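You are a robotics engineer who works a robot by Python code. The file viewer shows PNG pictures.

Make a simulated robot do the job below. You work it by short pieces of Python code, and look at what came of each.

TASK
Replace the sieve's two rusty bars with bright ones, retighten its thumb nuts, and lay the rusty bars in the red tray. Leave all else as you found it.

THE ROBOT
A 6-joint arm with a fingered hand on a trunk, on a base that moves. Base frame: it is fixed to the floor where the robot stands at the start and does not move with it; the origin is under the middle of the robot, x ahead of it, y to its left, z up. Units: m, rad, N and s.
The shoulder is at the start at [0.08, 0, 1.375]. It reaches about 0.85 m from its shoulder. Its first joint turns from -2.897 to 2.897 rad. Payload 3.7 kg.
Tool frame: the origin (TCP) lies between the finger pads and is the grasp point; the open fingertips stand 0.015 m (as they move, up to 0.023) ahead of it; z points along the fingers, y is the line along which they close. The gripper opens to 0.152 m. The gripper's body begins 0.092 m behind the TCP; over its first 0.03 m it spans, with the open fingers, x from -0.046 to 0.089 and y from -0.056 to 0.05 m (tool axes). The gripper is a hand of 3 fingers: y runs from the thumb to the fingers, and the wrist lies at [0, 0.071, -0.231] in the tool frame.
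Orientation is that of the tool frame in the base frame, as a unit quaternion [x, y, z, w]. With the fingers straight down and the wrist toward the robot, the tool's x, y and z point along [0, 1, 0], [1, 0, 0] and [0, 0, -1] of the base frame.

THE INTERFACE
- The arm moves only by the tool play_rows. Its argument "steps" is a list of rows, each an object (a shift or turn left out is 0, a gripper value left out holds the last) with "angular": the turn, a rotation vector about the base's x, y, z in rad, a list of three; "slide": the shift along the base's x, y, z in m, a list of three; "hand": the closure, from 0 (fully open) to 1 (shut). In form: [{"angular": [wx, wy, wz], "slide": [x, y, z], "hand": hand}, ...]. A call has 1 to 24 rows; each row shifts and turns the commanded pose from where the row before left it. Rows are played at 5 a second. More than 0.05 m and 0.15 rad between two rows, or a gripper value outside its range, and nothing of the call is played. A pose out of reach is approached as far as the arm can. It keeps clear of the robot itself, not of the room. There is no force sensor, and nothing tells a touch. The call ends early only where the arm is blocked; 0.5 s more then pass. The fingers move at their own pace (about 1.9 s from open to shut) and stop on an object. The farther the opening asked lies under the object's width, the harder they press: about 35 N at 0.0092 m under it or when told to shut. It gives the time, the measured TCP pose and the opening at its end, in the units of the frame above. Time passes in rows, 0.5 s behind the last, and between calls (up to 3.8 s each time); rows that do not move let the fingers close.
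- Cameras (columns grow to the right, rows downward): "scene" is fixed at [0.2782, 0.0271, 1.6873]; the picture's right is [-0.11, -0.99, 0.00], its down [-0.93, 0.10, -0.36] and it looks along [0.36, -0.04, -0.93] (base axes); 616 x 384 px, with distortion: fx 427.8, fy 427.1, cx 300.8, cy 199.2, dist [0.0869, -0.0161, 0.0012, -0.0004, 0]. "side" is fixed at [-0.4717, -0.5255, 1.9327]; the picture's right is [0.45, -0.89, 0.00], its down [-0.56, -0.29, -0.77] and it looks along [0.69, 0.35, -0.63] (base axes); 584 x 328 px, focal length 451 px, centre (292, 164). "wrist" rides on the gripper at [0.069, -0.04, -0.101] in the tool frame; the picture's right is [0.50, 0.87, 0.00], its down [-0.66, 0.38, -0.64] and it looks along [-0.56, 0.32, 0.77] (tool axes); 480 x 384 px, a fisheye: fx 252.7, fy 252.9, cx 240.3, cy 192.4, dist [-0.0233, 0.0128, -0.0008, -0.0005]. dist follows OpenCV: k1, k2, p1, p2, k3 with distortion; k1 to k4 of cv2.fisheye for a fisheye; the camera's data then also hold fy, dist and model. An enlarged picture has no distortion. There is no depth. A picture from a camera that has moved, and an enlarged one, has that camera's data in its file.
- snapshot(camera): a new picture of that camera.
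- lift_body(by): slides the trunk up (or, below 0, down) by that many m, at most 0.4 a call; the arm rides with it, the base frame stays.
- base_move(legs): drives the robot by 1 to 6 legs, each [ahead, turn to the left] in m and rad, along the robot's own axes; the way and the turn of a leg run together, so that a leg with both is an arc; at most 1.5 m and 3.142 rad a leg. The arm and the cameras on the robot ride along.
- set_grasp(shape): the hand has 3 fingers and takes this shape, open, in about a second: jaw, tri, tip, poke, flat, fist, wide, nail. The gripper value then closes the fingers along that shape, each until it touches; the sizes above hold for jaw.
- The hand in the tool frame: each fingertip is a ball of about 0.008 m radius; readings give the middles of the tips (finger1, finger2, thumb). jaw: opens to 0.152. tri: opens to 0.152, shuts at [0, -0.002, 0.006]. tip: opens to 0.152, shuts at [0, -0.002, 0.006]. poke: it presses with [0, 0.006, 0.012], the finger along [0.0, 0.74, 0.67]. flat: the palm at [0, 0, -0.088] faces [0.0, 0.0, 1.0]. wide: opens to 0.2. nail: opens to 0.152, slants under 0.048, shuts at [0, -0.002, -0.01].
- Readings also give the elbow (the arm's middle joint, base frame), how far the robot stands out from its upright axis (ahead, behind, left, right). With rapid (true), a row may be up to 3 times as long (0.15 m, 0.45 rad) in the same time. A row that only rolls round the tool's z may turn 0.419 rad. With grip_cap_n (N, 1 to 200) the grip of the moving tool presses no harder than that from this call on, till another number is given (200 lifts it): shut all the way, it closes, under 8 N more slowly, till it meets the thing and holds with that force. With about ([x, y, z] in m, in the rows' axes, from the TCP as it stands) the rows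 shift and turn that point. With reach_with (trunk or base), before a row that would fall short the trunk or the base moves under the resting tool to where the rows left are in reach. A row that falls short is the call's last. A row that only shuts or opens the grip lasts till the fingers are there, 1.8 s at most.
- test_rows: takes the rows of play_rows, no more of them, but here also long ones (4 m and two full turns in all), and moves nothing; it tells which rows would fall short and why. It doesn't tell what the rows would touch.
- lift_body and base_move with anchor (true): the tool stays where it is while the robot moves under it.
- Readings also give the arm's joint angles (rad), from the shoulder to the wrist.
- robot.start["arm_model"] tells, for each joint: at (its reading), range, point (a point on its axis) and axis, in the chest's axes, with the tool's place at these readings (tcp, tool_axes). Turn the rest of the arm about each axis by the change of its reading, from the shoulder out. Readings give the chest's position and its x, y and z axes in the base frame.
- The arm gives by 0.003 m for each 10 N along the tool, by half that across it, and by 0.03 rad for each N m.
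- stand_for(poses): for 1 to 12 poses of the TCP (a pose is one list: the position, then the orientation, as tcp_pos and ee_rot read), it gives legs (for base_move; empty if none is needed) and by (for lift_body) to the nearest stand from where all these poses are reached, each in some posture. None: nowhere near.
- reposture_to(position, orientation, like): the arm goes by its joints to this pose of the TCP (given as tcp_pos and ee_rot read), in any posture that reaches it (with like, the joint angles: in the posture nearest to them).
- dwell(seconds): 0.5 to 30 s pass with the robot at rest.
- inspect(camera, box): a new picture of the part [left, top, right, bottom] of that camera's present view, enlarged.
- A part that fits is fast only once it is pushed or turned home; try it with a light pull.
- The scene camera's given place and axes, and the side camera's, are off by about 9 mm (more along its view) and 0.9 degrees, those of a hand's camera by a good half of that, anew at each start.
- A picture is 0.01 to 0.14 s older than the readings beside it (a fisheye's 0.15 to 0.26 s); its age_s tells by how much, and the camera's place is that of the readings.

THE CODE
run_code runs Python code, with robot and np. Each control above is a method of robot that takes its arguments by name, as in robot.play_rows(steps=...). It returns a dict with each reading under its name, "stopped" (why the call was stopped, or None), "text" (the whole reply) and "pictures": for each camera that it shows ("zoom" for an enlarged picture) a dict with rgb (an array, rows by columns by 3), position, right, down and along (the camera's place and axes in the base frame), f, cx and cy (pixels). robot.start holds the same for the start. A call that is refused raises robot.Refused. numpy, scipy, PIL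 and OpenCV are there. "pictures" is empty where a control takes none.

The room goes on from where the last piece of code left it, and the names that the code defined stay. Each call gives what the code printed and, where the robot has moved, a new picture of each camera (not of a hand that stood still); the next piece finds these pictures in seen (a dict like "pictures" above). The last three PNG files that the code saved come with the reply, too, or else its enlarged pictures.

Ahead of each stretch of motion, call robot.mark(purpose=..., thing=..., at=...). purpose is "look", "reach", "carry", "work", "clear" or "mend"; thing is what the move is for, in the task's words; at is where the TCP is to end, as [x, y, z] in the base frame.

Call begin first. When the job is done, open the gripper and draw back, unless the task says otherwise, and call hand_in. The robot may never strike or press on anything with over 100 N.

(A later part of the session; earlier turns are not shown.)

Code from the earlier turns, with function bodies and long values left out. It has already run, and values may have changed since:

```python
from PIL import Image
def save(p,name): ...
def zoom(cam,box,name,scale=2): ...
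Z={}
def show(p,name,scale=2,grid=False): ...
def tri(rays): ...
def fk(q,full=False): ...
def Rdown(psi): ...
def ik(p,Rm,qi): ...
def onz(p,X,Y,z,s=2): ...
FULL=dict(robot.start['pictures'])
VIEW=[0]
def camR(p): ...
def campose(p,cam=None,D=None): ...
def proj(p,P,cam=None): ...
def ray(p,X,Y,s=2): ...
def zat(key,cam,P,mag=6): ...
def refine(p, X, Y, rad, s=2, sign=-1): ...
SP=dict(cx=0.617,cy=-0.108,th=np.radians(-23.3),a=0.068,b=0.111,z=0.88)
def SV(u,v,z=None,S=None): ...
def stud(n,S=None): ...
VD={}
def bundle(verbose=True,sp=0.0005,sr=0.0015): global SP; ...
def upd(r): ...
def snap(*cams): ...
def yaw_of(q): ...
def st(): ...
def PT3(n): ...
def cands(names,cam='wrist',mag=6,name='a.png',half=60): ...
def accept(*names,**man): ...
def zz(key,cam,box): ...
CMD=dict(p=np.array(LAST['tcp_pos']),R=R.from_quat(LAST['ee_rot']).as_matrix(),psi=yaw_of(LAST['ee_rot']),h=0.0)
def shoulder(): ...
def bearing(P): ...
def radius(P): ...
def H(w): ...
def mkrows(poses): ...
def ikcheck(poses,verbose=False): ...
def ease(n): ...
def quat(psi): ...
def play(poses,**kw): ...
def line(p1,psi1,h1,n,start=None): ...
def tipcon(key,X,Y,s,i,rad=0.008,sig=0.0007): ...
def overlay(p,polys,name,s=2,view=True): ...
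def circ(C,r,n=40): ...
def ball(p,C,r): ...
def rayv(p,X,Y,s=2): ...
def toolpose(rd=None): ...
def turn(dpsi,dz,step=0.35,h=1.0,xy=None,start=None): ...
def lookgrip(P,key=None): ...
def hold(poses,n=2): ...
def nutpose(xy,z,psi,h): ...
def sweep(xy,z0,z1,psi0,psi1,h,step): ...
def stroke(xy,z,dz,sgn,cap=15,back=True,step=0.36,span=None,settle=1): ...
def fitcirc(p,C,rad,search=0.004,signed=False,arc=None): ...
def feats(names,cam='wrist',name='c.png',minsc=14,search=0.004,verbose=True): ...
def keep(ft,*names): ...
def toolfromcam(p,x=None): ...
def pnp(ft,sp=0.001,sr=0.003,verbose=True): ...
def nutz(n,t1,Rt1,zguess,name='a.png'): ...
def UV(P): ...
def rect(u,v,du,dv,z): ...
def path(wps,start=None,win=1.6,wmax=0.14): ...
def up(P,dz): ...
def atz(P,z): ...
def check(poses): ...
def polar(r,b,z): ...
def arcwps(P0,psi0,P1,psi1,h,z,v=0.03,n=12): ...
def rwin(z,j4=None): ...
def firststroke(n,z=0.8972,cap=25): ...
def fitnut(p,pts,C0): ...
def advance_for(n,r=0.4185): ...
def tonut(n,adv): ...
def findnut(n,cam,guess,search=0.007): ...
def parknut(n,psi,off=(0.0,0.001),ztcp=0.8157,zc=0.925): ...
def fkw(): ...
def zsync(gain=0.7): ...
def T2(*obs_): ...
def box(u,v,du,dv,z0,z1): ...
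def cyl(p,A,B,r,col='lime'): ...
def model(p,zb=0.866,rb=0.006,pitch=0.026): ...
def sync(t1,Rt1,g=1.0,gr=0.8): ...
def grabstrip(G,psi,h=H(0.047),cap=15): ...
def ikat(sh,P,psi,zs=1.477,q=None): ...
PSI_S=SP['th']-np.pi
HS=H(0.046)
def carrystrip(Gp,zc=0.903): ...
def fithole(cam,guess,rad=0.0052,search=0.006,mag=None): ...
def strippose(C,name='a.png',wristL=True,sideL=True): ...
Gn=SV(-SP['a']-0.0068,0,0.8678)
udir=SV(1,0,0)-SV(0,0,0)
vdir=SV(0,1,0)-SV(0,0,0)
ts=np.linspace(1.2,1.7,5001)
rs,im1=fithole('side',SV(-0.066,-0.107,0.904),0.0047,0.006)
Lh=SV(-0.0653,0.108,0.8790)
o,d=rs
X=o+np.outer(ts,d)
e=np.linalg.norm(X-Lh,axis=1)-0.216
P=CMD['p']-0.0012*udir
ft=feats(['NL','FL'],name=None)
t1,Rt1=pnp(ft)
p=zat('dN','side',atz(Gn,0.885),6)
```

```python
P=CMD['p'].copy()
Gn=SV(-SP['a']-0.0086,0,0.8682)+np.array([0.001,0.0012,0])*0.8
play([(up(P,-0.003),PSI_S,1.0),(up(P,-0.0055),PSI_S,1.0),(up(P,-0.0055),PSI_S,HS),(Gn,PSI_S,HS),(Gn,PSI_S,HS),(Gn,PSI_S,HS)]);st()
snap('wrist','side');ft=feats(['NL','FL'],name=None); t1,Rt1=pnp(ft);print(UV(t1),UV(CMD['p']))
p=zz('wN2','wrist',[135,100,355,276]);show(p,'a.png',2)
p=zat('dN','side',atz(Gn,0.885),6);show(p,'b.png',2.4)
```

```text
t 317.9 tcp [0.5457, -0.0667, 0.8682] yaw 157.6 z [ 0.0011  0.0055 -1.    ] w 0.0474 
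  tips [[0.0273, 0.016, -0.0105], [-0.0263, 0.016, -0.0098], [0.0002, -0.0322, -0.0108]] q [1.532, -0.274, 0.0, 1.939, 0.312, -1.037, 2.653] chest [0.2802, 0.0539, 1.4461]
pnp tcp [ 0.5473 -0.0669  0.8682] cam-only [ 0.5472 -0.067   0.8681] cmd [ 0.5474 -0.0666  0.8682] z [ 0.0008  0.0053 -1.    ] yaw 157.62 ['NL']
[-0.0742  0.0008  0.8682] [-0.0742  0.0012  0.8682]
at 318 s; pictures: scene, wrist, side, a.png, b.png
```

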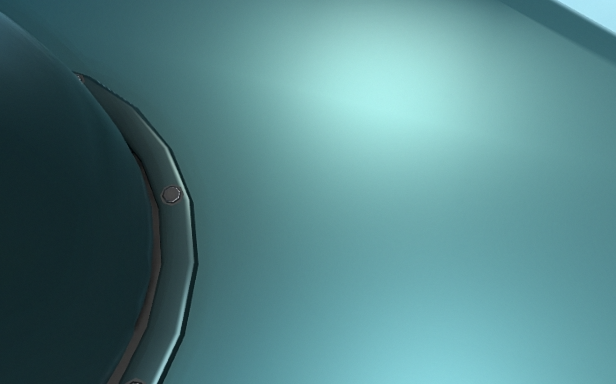

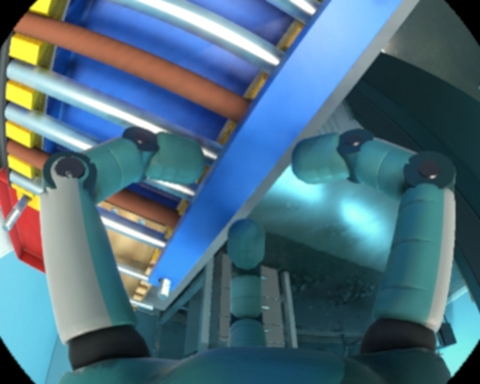

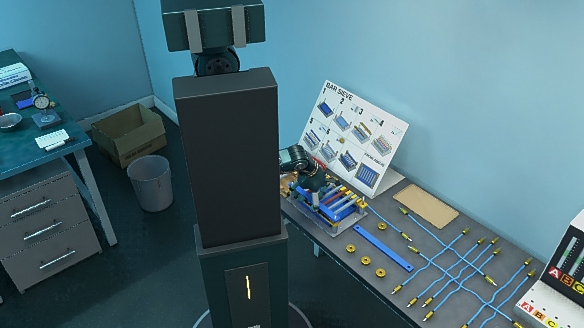

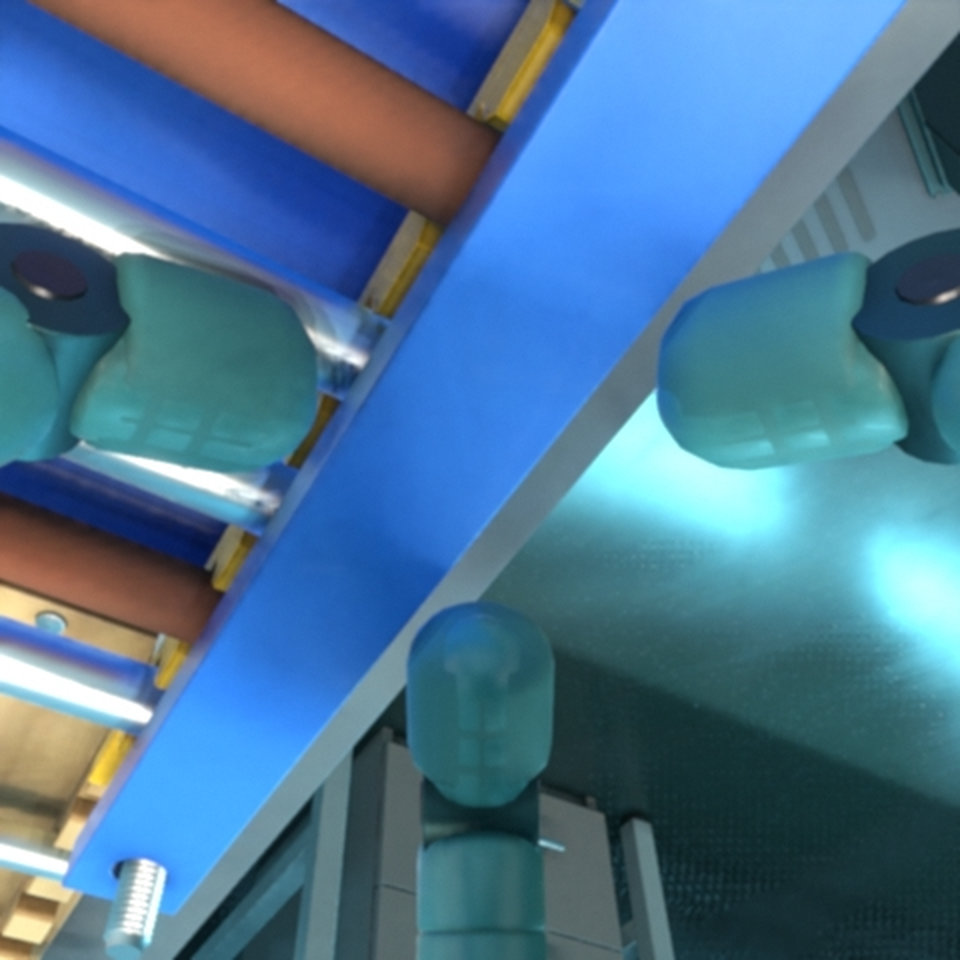

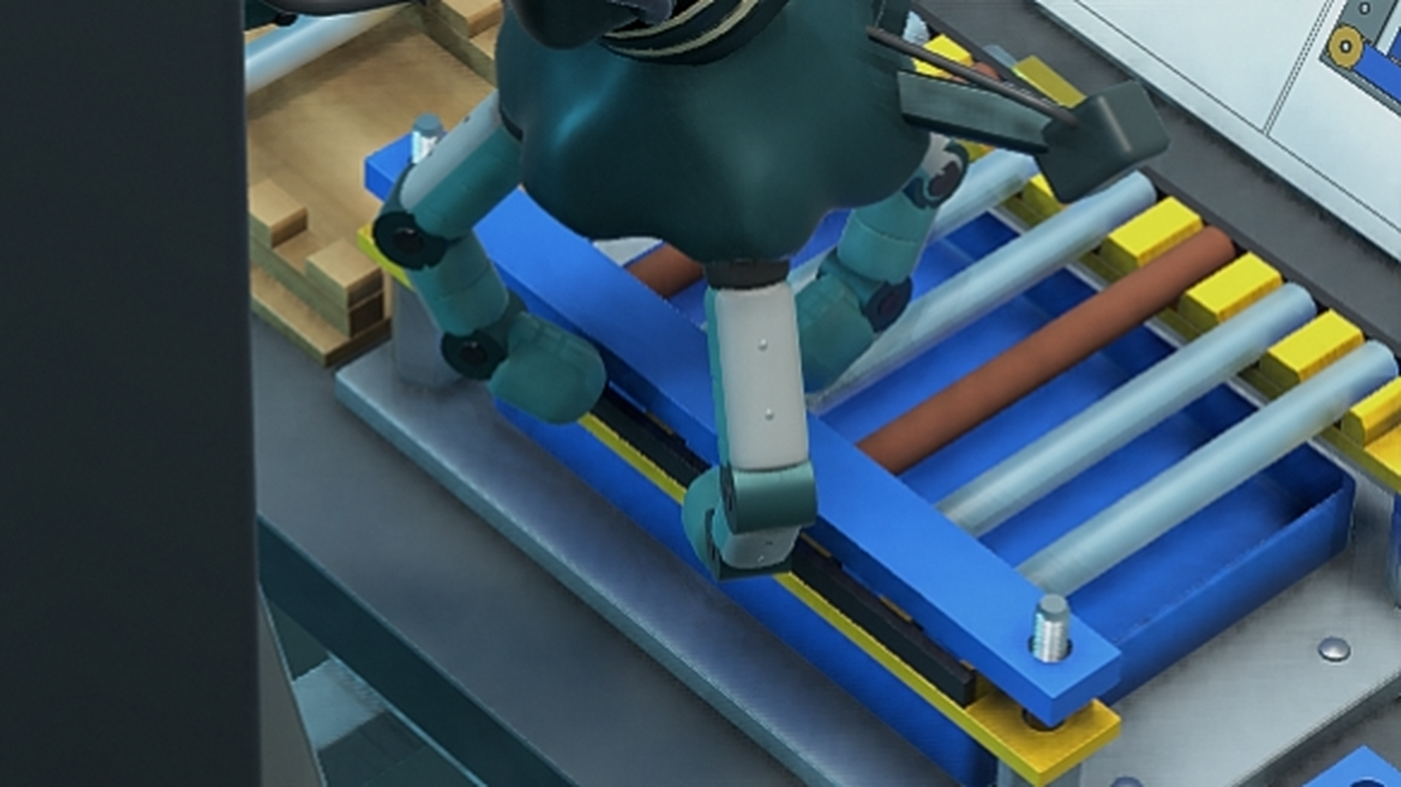

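```python
sync(t1,Rt1,0.5,0.7)
Gn=SV(-SP['a']-0.0083,0.0003,0.8678)
play([(Gn,PSI_S,HS),(Gn,PSI_S,1.0),(Gn,PSI_S,1.0),(Gn,PSI_S,1.0)],grip_cap_n=6);st()
snap('wrist','side');ft=feats(['NL','FL'],name=None); t1,Rt1=pnp(ft);print(UV(t1),UV(CMD['p']))
p=zz('wN2','wrist',[135,100,355,276]);show(p,'a.png',2)
p=zat('dN','side',atz(Gn,0.885),6);show(p,'b.png',2.4)
```

```text
sync rot mrad [ 5.2745 -0.764   3.2517]
t 319.8 tcp [0.545, -0.068, 0.8672] yaw 157.7 z [-0.0022 -0.0039 -1.    ] w 0.0253 
  tips [[0.0152, 0.0093, -0.0093], [-0.0152, 0.01, -0.0106], [0.0003, -0.0255, -0.0094]] q [1.531, -0.278, 0.0, 1.936, 0.305, -1.025, 2.651] chest [0.2797, 0.0527, 1.4475]
pnp tcp [ 0.5463 -0.0679  0.8671] cam-only [ 0.5461 -0.0677  0.8674] cmd [ 0.547  -0.0674  0.8678] z [-0.0017 -0.0041 -1.    ] yaw 157.58 ['NL']
[-0.0747 -0.0004  0.8671] [-0.0743  0.0003  0.8678]
at 320 s; pictures: scene, wrist, side, a.png, b.png
```

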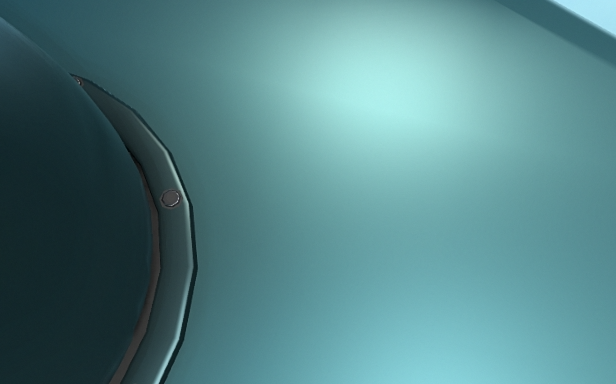

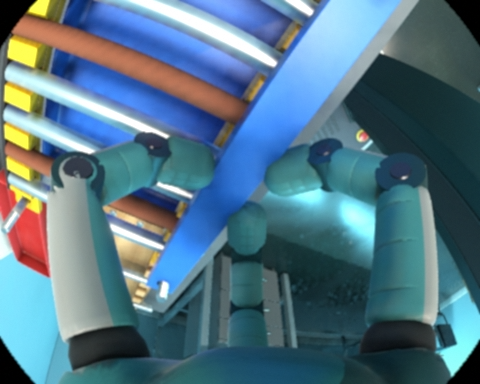

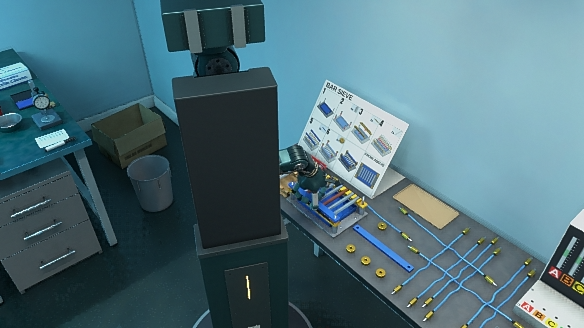

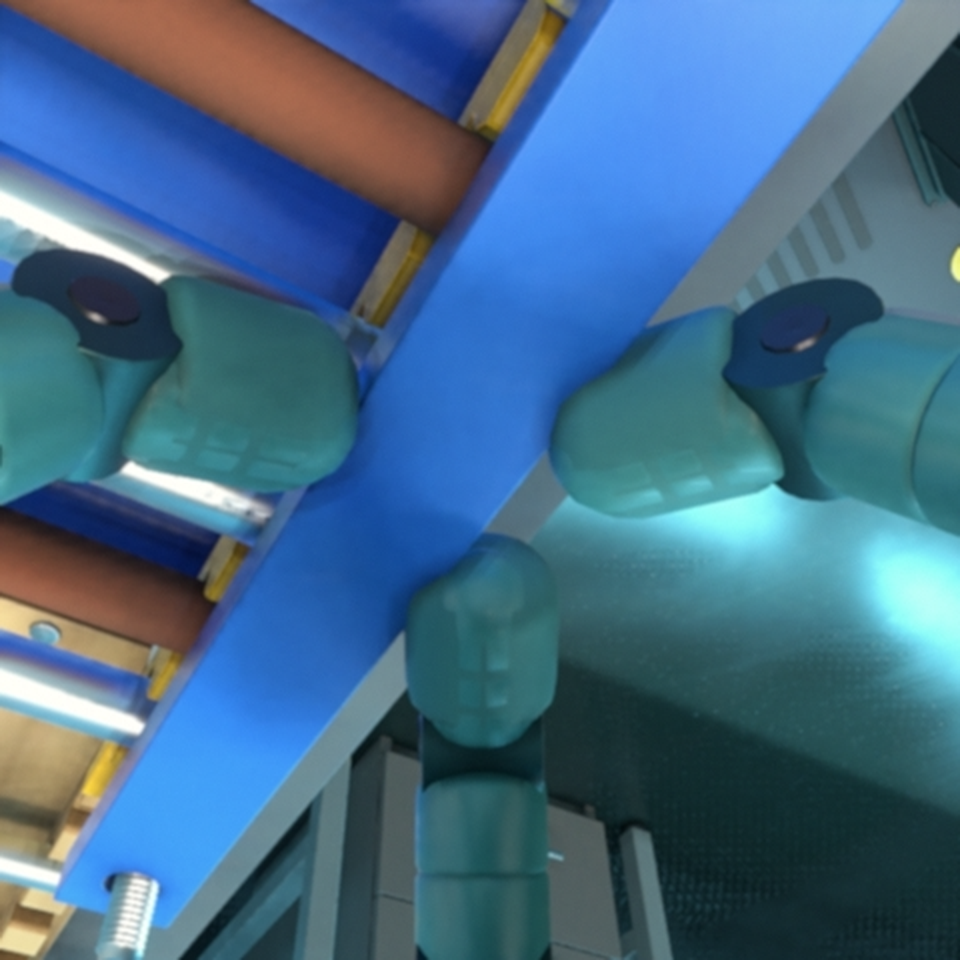

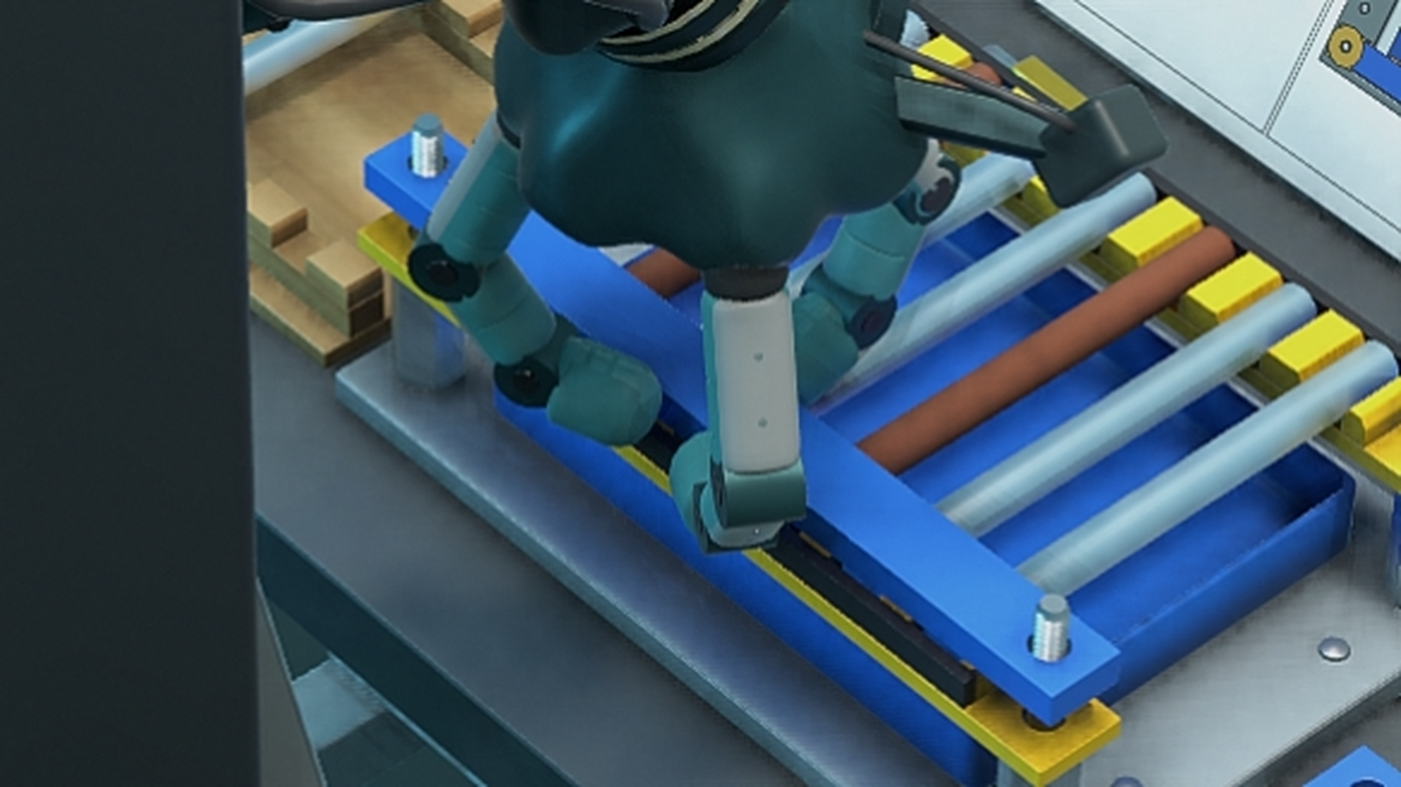

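```python
robot.mark(purpose='carry',thing='near clamp strip (set aside on the other)',at=[float(x) for x in SV(-0.002,-0.254,0.8105)])
P=CMD['p']-0.0011*udir-0.0003*vdir
play(hold([(P,PSI_S,1.0)]+[(up(P,d),PSI_S,1.0) for d in(0.002,0.005,0.009,0.013,0.016)],2));st()
snap('wrist','side');ft=feats(['FL'],name=None); t1,Rt1=pnp(ft);print(UV(t1),UV(CMD['p']))
p=zz('wN2','wrist',[135,100,355,276]);show(p,'a.png',2)
p=zat('dN','side',atz(Gn,0.885),6);show(p,'b.png',2.4)
```

```text
t 321.5 tcp [0.5431, -0.0681, 0.8832] yaw 157.7 z [-0.0022 -0.0039 -1.    ] w 0.0234 
  tips [[0.0148, 0.008, -0.0104], [-0.0142, 0.0078, -0.0108], [0.0008, -0.0269, -0.0093]] q [1.534, -0.283, 0.0, 2.002, 0.297, -1.084, 2.669] chest [0.2802, 0.0538, 1.4489]
pnp tcp [ 0.5435 -0.0666  0.8826] cam-only [ 0.5435 -0.0666  0.8826] cmd [ 0.5458 -0.0672  0.8838] z [-0.0018 -0.004  -1.    ] yaw 157.68 []
[-0.0778 -0.0003  0.8826] [-0.0754  0.      0.8838]
at 322 s; pictures: scene, wrist, side, a.png, b.png
```

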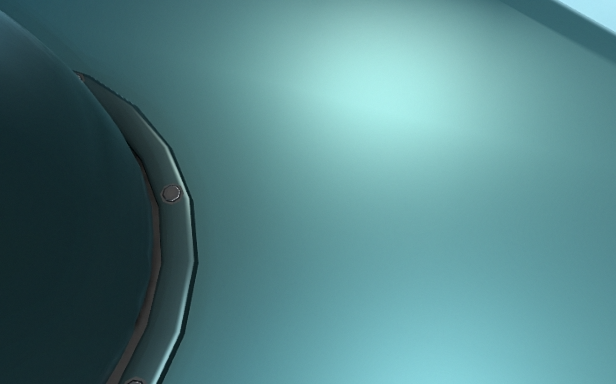

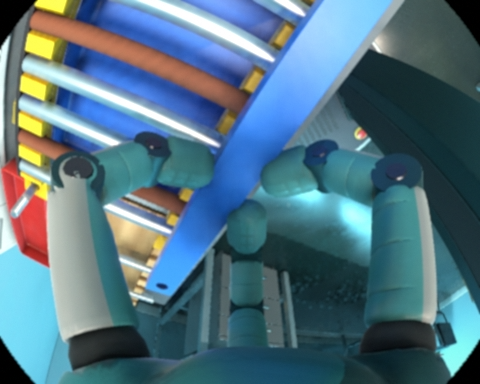

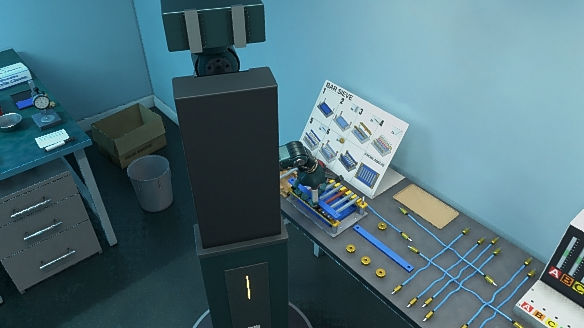

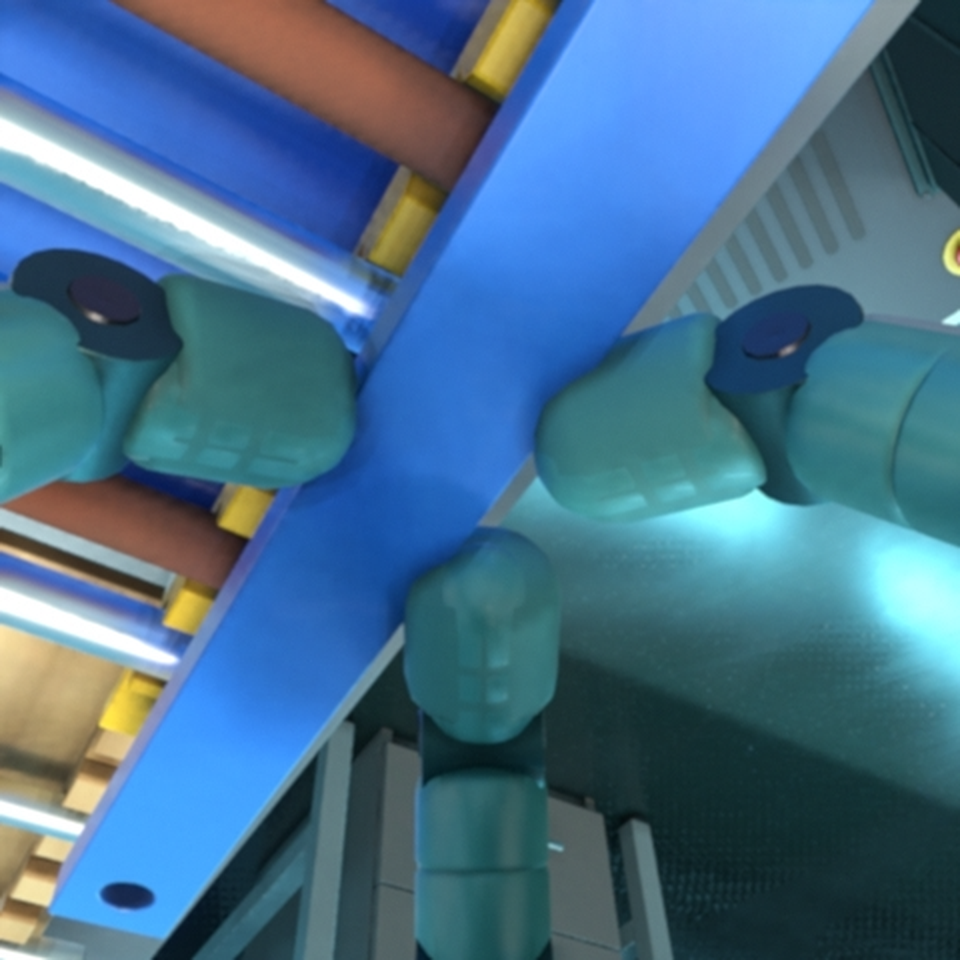

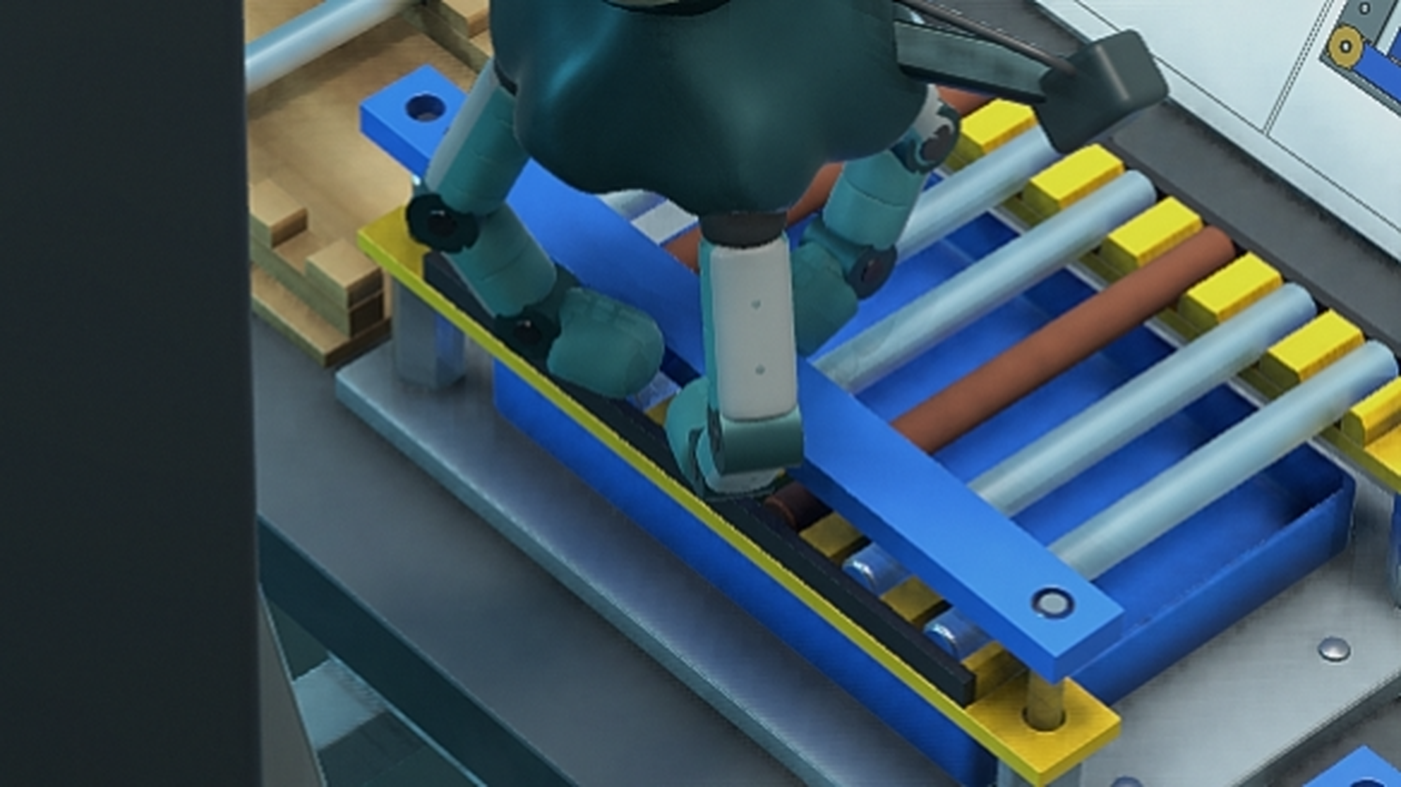

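```python
P=CMD['p']-0.0018*udir
play(hold([(P,PSI_S,1.0)]+[(up(P,d),PSI_S,1.0) for d in(0.003,0.007,0.011,0.015,0.019,0.021)],2));st()
snap('wrist','side');ft=feats(['FL'],name=None); t1,Rt1=pnp(ft);print(UV(t1),UV(CMD['p']))
x,E=strippose(SV(-SP['a'],0,t1[2]+0.012),name='c.png');print('centre in tool',(x[:3]-t1)@Rt1)
p=zat('dN','side',atz(Gn,0.90),6);show(p,'b.png',2)
```

```text
t 323.4 tcp [0.5423, -0.068, 0.9032] yaw 157.7 z [-0.0022 -0.0039 -1.    ] w 0.0233 
  tips [[0.0148, 0.008, -0.0104], [-0.0142, 0.0078, -0.0108], [0.0008, -0.0269, -0.0093]] q [1.543, -0.281, 0.0, 2.08, 0.291, -1.162, 2.686] chest [0.2803, 0.0537, 1.4489]
pnp tcp [ 0.5432 -0.068   0.9038] cam-only [ 0.5436 -0.067   0.9051] cmd [ 0.5442 -0.0666  0.9048] z [-0.0022 -0.0057 -1.    ] yaw 157.62 ['FL']
[-0.0775 -0.0016  0.9038] [-0.0772  0.      0.9048]
left [-0.0671  0.1071  0.9169] right [-0.0668 -0.1089  0.9135] yaw err deg 0.07 pitch 0.88 cost 1.65
centre in tool [-0.0007 -0.0106 -0.0114]
at 323 s; pictures: scene, wrist, side, c.png, b.png
```

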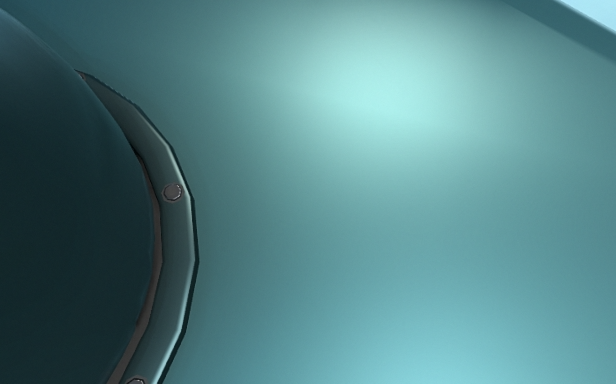

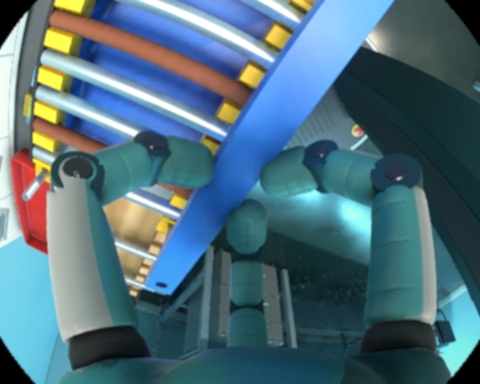

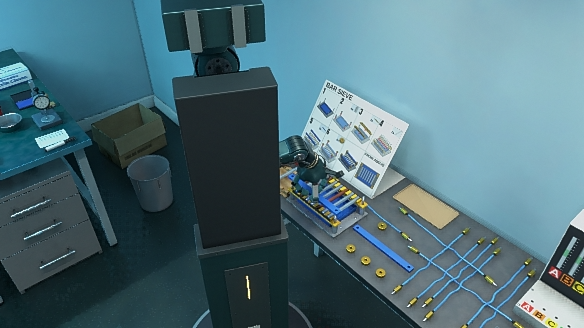

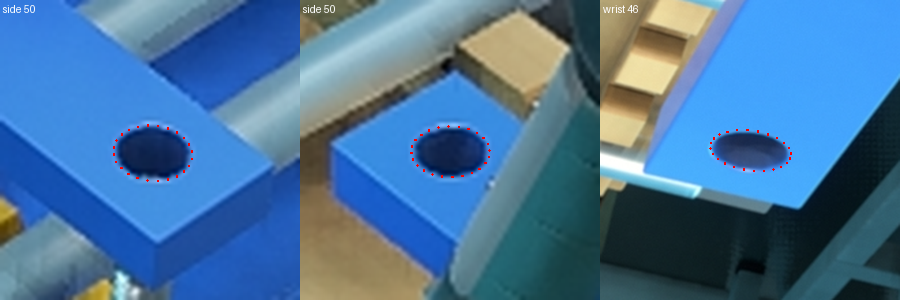

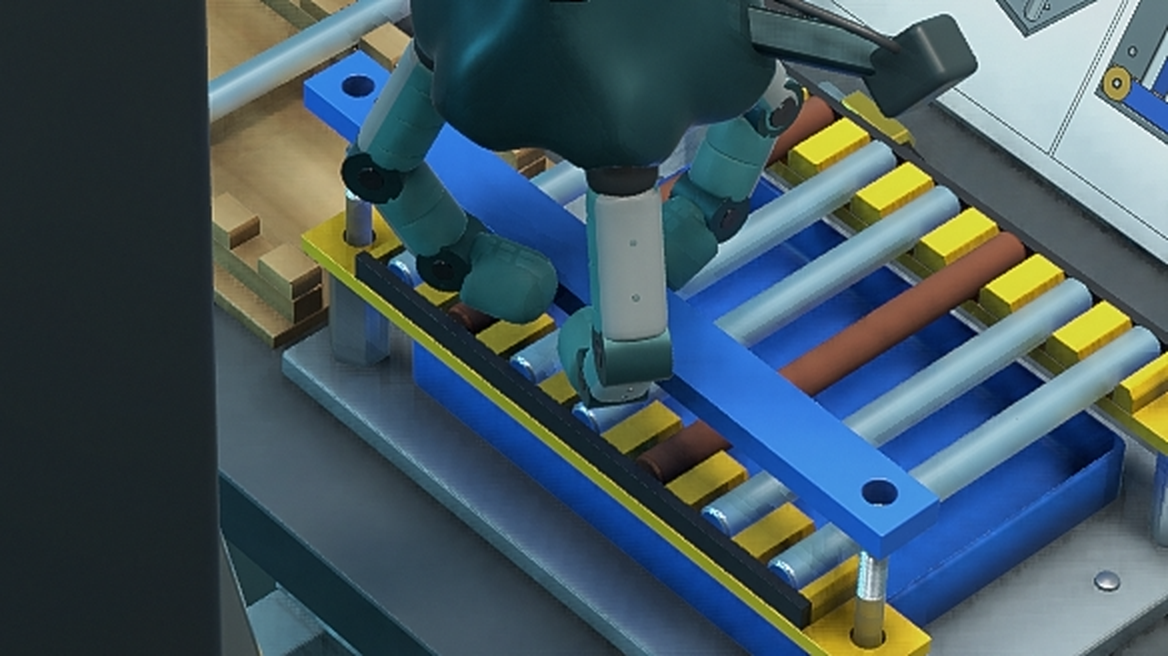

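```python
p0=CMD['p'].copy();Gp=SV(0.0062-0.0102,-0.2542,0.8103);psP=PSI_S-np.radians(0.3)
poses=hold(path([(atz(p0+(Gp-p0)*0.97,0.906),psP,1,0.028),(atz(Gp,0.885),psP,1,0.02),(up(Gp,0.014),psP,1,0.02),(up(Gp,0.006),psP,1,0.006)],win=2),2);check(poses);print(len(poses));play(poses);st()
snap('wrist','side');VD[('wrist',VIEW[0])]=np.zeros(6)
x,E=strippose(SV(0.0062,-0.254,0.8277),name='c.png');print(UV(toolfromcam(FULL['wrist'])[0]),UV(CMD['p']))
p=zat('dN','side',Gp,4);show(p,'b.png',2)
```

```text
19
t 327.7 tcp [0.5111, -0.329, 0.8153] yaw 157.2 z [-0.0028  0.0006 -1.    ] w 0.0223 
  tips [[0.0134, 0.0074, -0.0101], [-0.0144, 0.0073, -0.0095], [0.0008, -0.0269, -0.0093]] q [2.037, 0.464, 0.0, 0.805, 0.691, -0.923, 1.895] chest [0.2802, 0.0536, 1.4489]
left [ 0.0057 -0.1462  0.8262] right [ 0.0044 -0.3623  0.8263] yaw err deg -0.33 pitch -0.04 cost 0.82
[-0.0052 -0.2542  0.8155] [-0.004  -0.2542  0.8163]
at 328 s; pictures: scene, wrist, side, c.png, b.png
```

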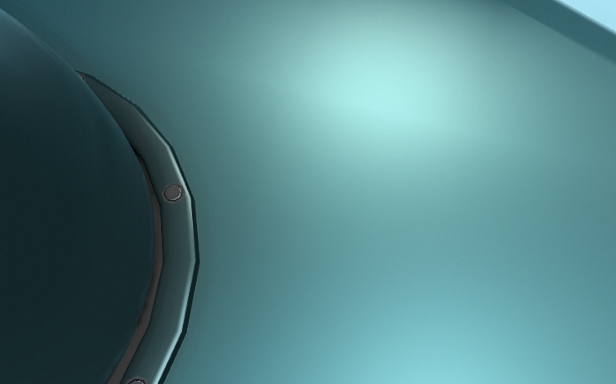

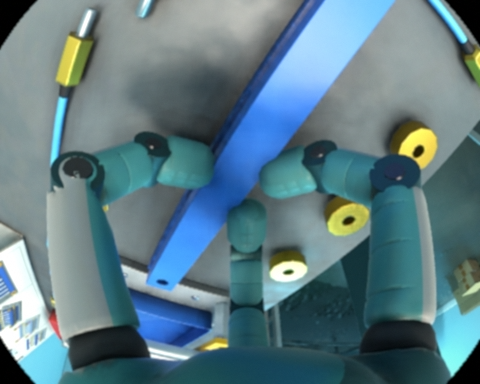

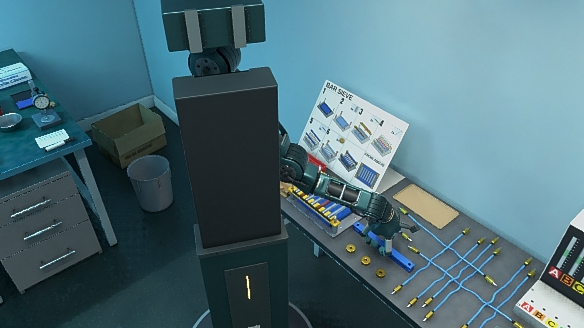

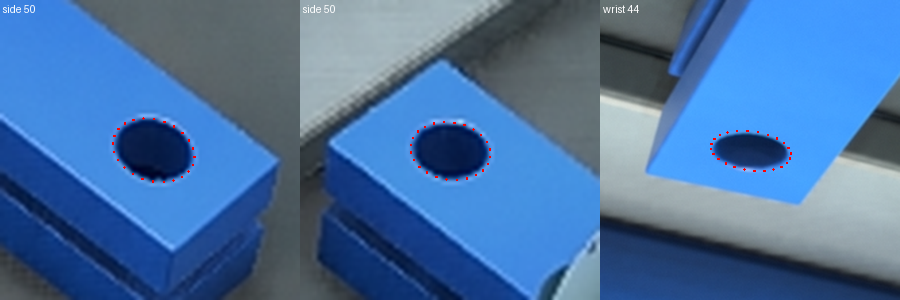

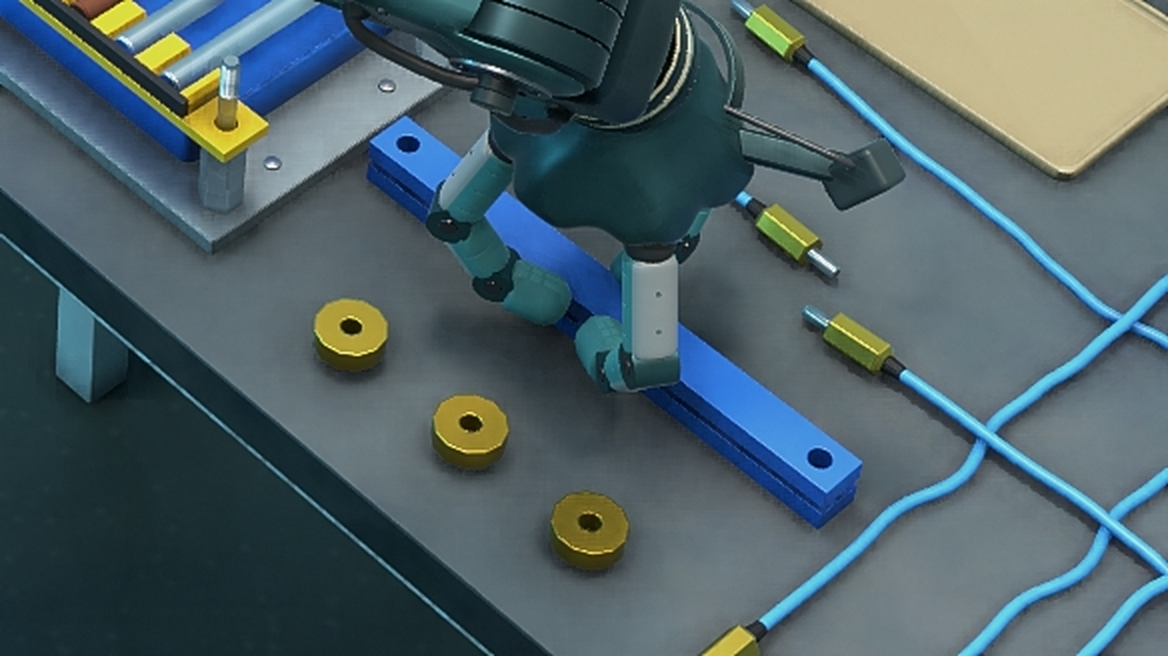

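```python
P=CMD['p']+0.001*udir
play([(up(P,-0.003),psP,1.0),(up(P,-0.0052),psP,1.0),(up(P,-0.0052),psP,1.0)]);st()
robot.mark(purpose='clear',thing='near clamp strip',at=[float(x) for x in up(P,0.05)])
play([(CMD['p'].copy(),psP,HS)]*2);st()
snap('wrist','side');VD[('wrist',VIEW[0])]=np.zeros(6)
xs2,Es2=strippose(SV(0.0062,-0.254,0.8217),name='c.png');print(UV(toolfromcam(FULL['wrist'])[0]),UV(CMD['p']))
def intool(key,X,Y,s):
    p=Z[key];o,d=ray(p,X,Y,s);t,Rt=toolfromcam(p);return (o-t)@Rt,d@Rt
for key,(X,Y,s) in (('wB',(255,341,2.5)),('wN',(117,305,2))):
    for hw in(0.008,0.010):
        o,d=intool(key,X,Y,s);x=o+d*(hw-o[0])/d[0];print(key,hw,x,Z[key]['read']['fingertips'][2])
```

```text
t 328.8 tcp [0.5132, -0.3318, 0.8104] yaw 157.2 z [-0.0028  0.0006 -1.    ] w 0.0224 
  tips [[0.0134, 0.0074, -0.0101], [-0.0144, 0.0073, -0.0095], [0.0008, -0.0269, -0.0093]] q [2.035, 0.48, 0.0, 0.754, 0.707, -0.897, 1.871] chest [0.2802, 0.0536, 1.4489]
t 330.2 tcp [0.5133, -0.3319, 0.8103] yaw 157.2 z [-0.0011  0.0017 -1.    ] w 0.0476 
  tips [[0.0269, 0.0157, -0.0104], [-0.0265, 0.0157, -0.0104], [0.0, -0.0313, -0.01]] q [2.035, 0.482, 0.0, 0.75, 0.709, -0.895, 1.869] chest [0.2801, 0.0537, 1.4489]
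left [ 0.0071 -0.1468  0.8211] right [ 0.0057 -0.3629  0.8222] yaw err deg -0.36 pitch -0.29 cost 2.42
[-0.0042 -0.2555  0.8103] [-0.003  -0.2542  0.8111]
wB 0.008 [ 0.008  -0.0298 -0.0146] [0.0006, -0.018, 0.0063]
wB 0.01 [ 0.01   -0.0302 -0.0177] [0.0006, -0.018, 0.0063]
wN 0.008 [ 0.008  -0.0476 -0.0175] [-0.0002, -0.025, -0.0103]
wN 0.01 [ 0.01   -0.0474 -0.0205] [-0.0002, -0.025, -0.0103]
at 330 s; pictures: scene, wrist, side, c.png
```

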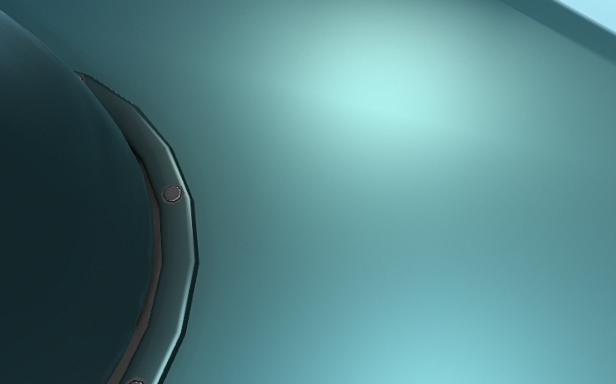

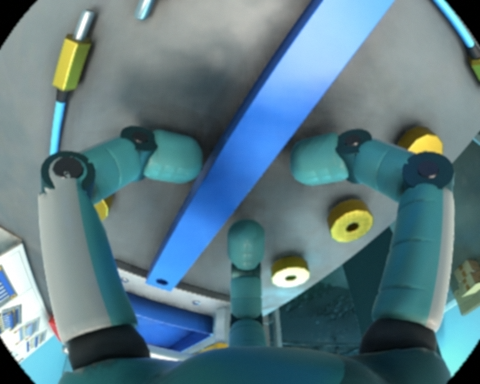

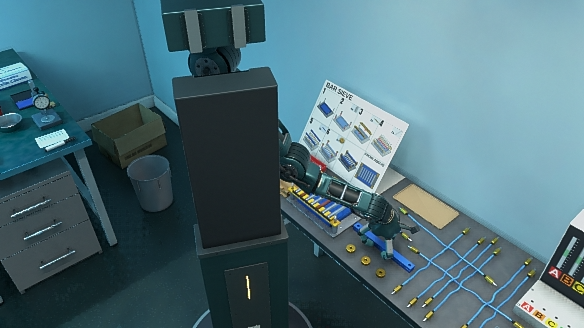

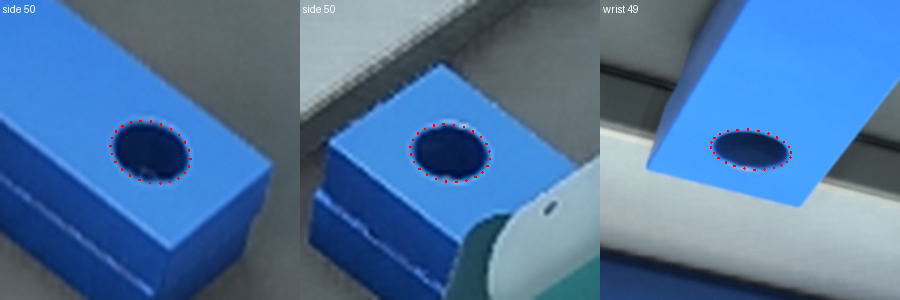

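```python
for nm,a,b,c in(('rim near-right',('s5',884,324,2),('d4',790,291,2),('w2',226,797,2)),('rim far-right',('s5',932,186,2),('d4',900,226,2),('w2',300,862,2)),('rim far-left',('s5',500,74,2),('d4',636,41,2),('w2',701,697,2)),('rim near-left',('s5',444,205,2),('d4',527,92,2),('w2',645,601,2))):
    print(nm,T2(a,b,c))
print('floor far-left',T2(('s5',515,115,2),('d4',632,77,2),('w2',668,661,2)))
for nm,a,b,c in(('bar1 near',('s5',579,674,2),('d4',395,384,2),('w2',107,462,2)),('bar2 near',('sC',946,274,2),('d4',270,283,2),('w2',345,307,2))): print(nm,T2(a,b,c))
RB={'R':dict(v=0.2,u=-0.02,z=0.825),'L':dict(v=0.29,u=-0.02,z=0.825)}
def barlines(p,v,u0,u1,z,r=0.006,v1=None):
    A=SV(u0,v,z);B=SV(u1,v if v1 is None else v1,z);t=np.linspace(0,2*np.pi,25)
    ring=lambda C:[C+r*(np.cos(a)*vdir+np.sin(a)*np.array([0,0,1])) for a in t]
    return cyl(p,A,B,r)+[(ring(A),'red'),(ring(B),'red')]
```

```text
rim near-right (array([0.0779, 0.1513, 0.8258]), array([1.1 , 2.25, 1.94]))
rim far-right (array([0.1431, 0.1514, 0.8257]), array([0.89, 0.67, 0.34]))
rim far-left (array([0.1442, 0.3358, 0.8249]), array([1.12, 0.91, 0.36]))
rim near-left (array([0.0784, 0.3359, 0.826 ]), array([0.5 , 0.59, 0.37]))
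floor far-left (array([0.1377, 0.3312, 0.808 ]), array([1.63, 1.44, 0.77]))
bar1 near (array([-0.0927,  0.2159,  0.8237]), array([1.09, 0.25, 1.11]))
bar2 near (array([-0.0927,  0.3063,  0.8225]), array([0.54, 0.31, 0.33]))
at 330 s; pictures: none, as the robot has not moved
```

```python
for k,nm in(('s5','a.png'),('d4','b.png')):
    p=Z[k];overlay(p,barlines(p,0.2159,-0.0927,0.0573,0.823)+barlines(p,0.3063,-0.0927,0.0573,0.823),nm,2.4)
snap('side');p=zat('dM','side',SV(0,0,0.865),6)
L=[]
for i in range(-3,4): L+=barlines(p,i*0.027,-0.075,0.075,0.8648)
overlay(p,L,'c.png',2.4)
```

```text
at 330 s; pictures: a.png, b.png, c.png
```

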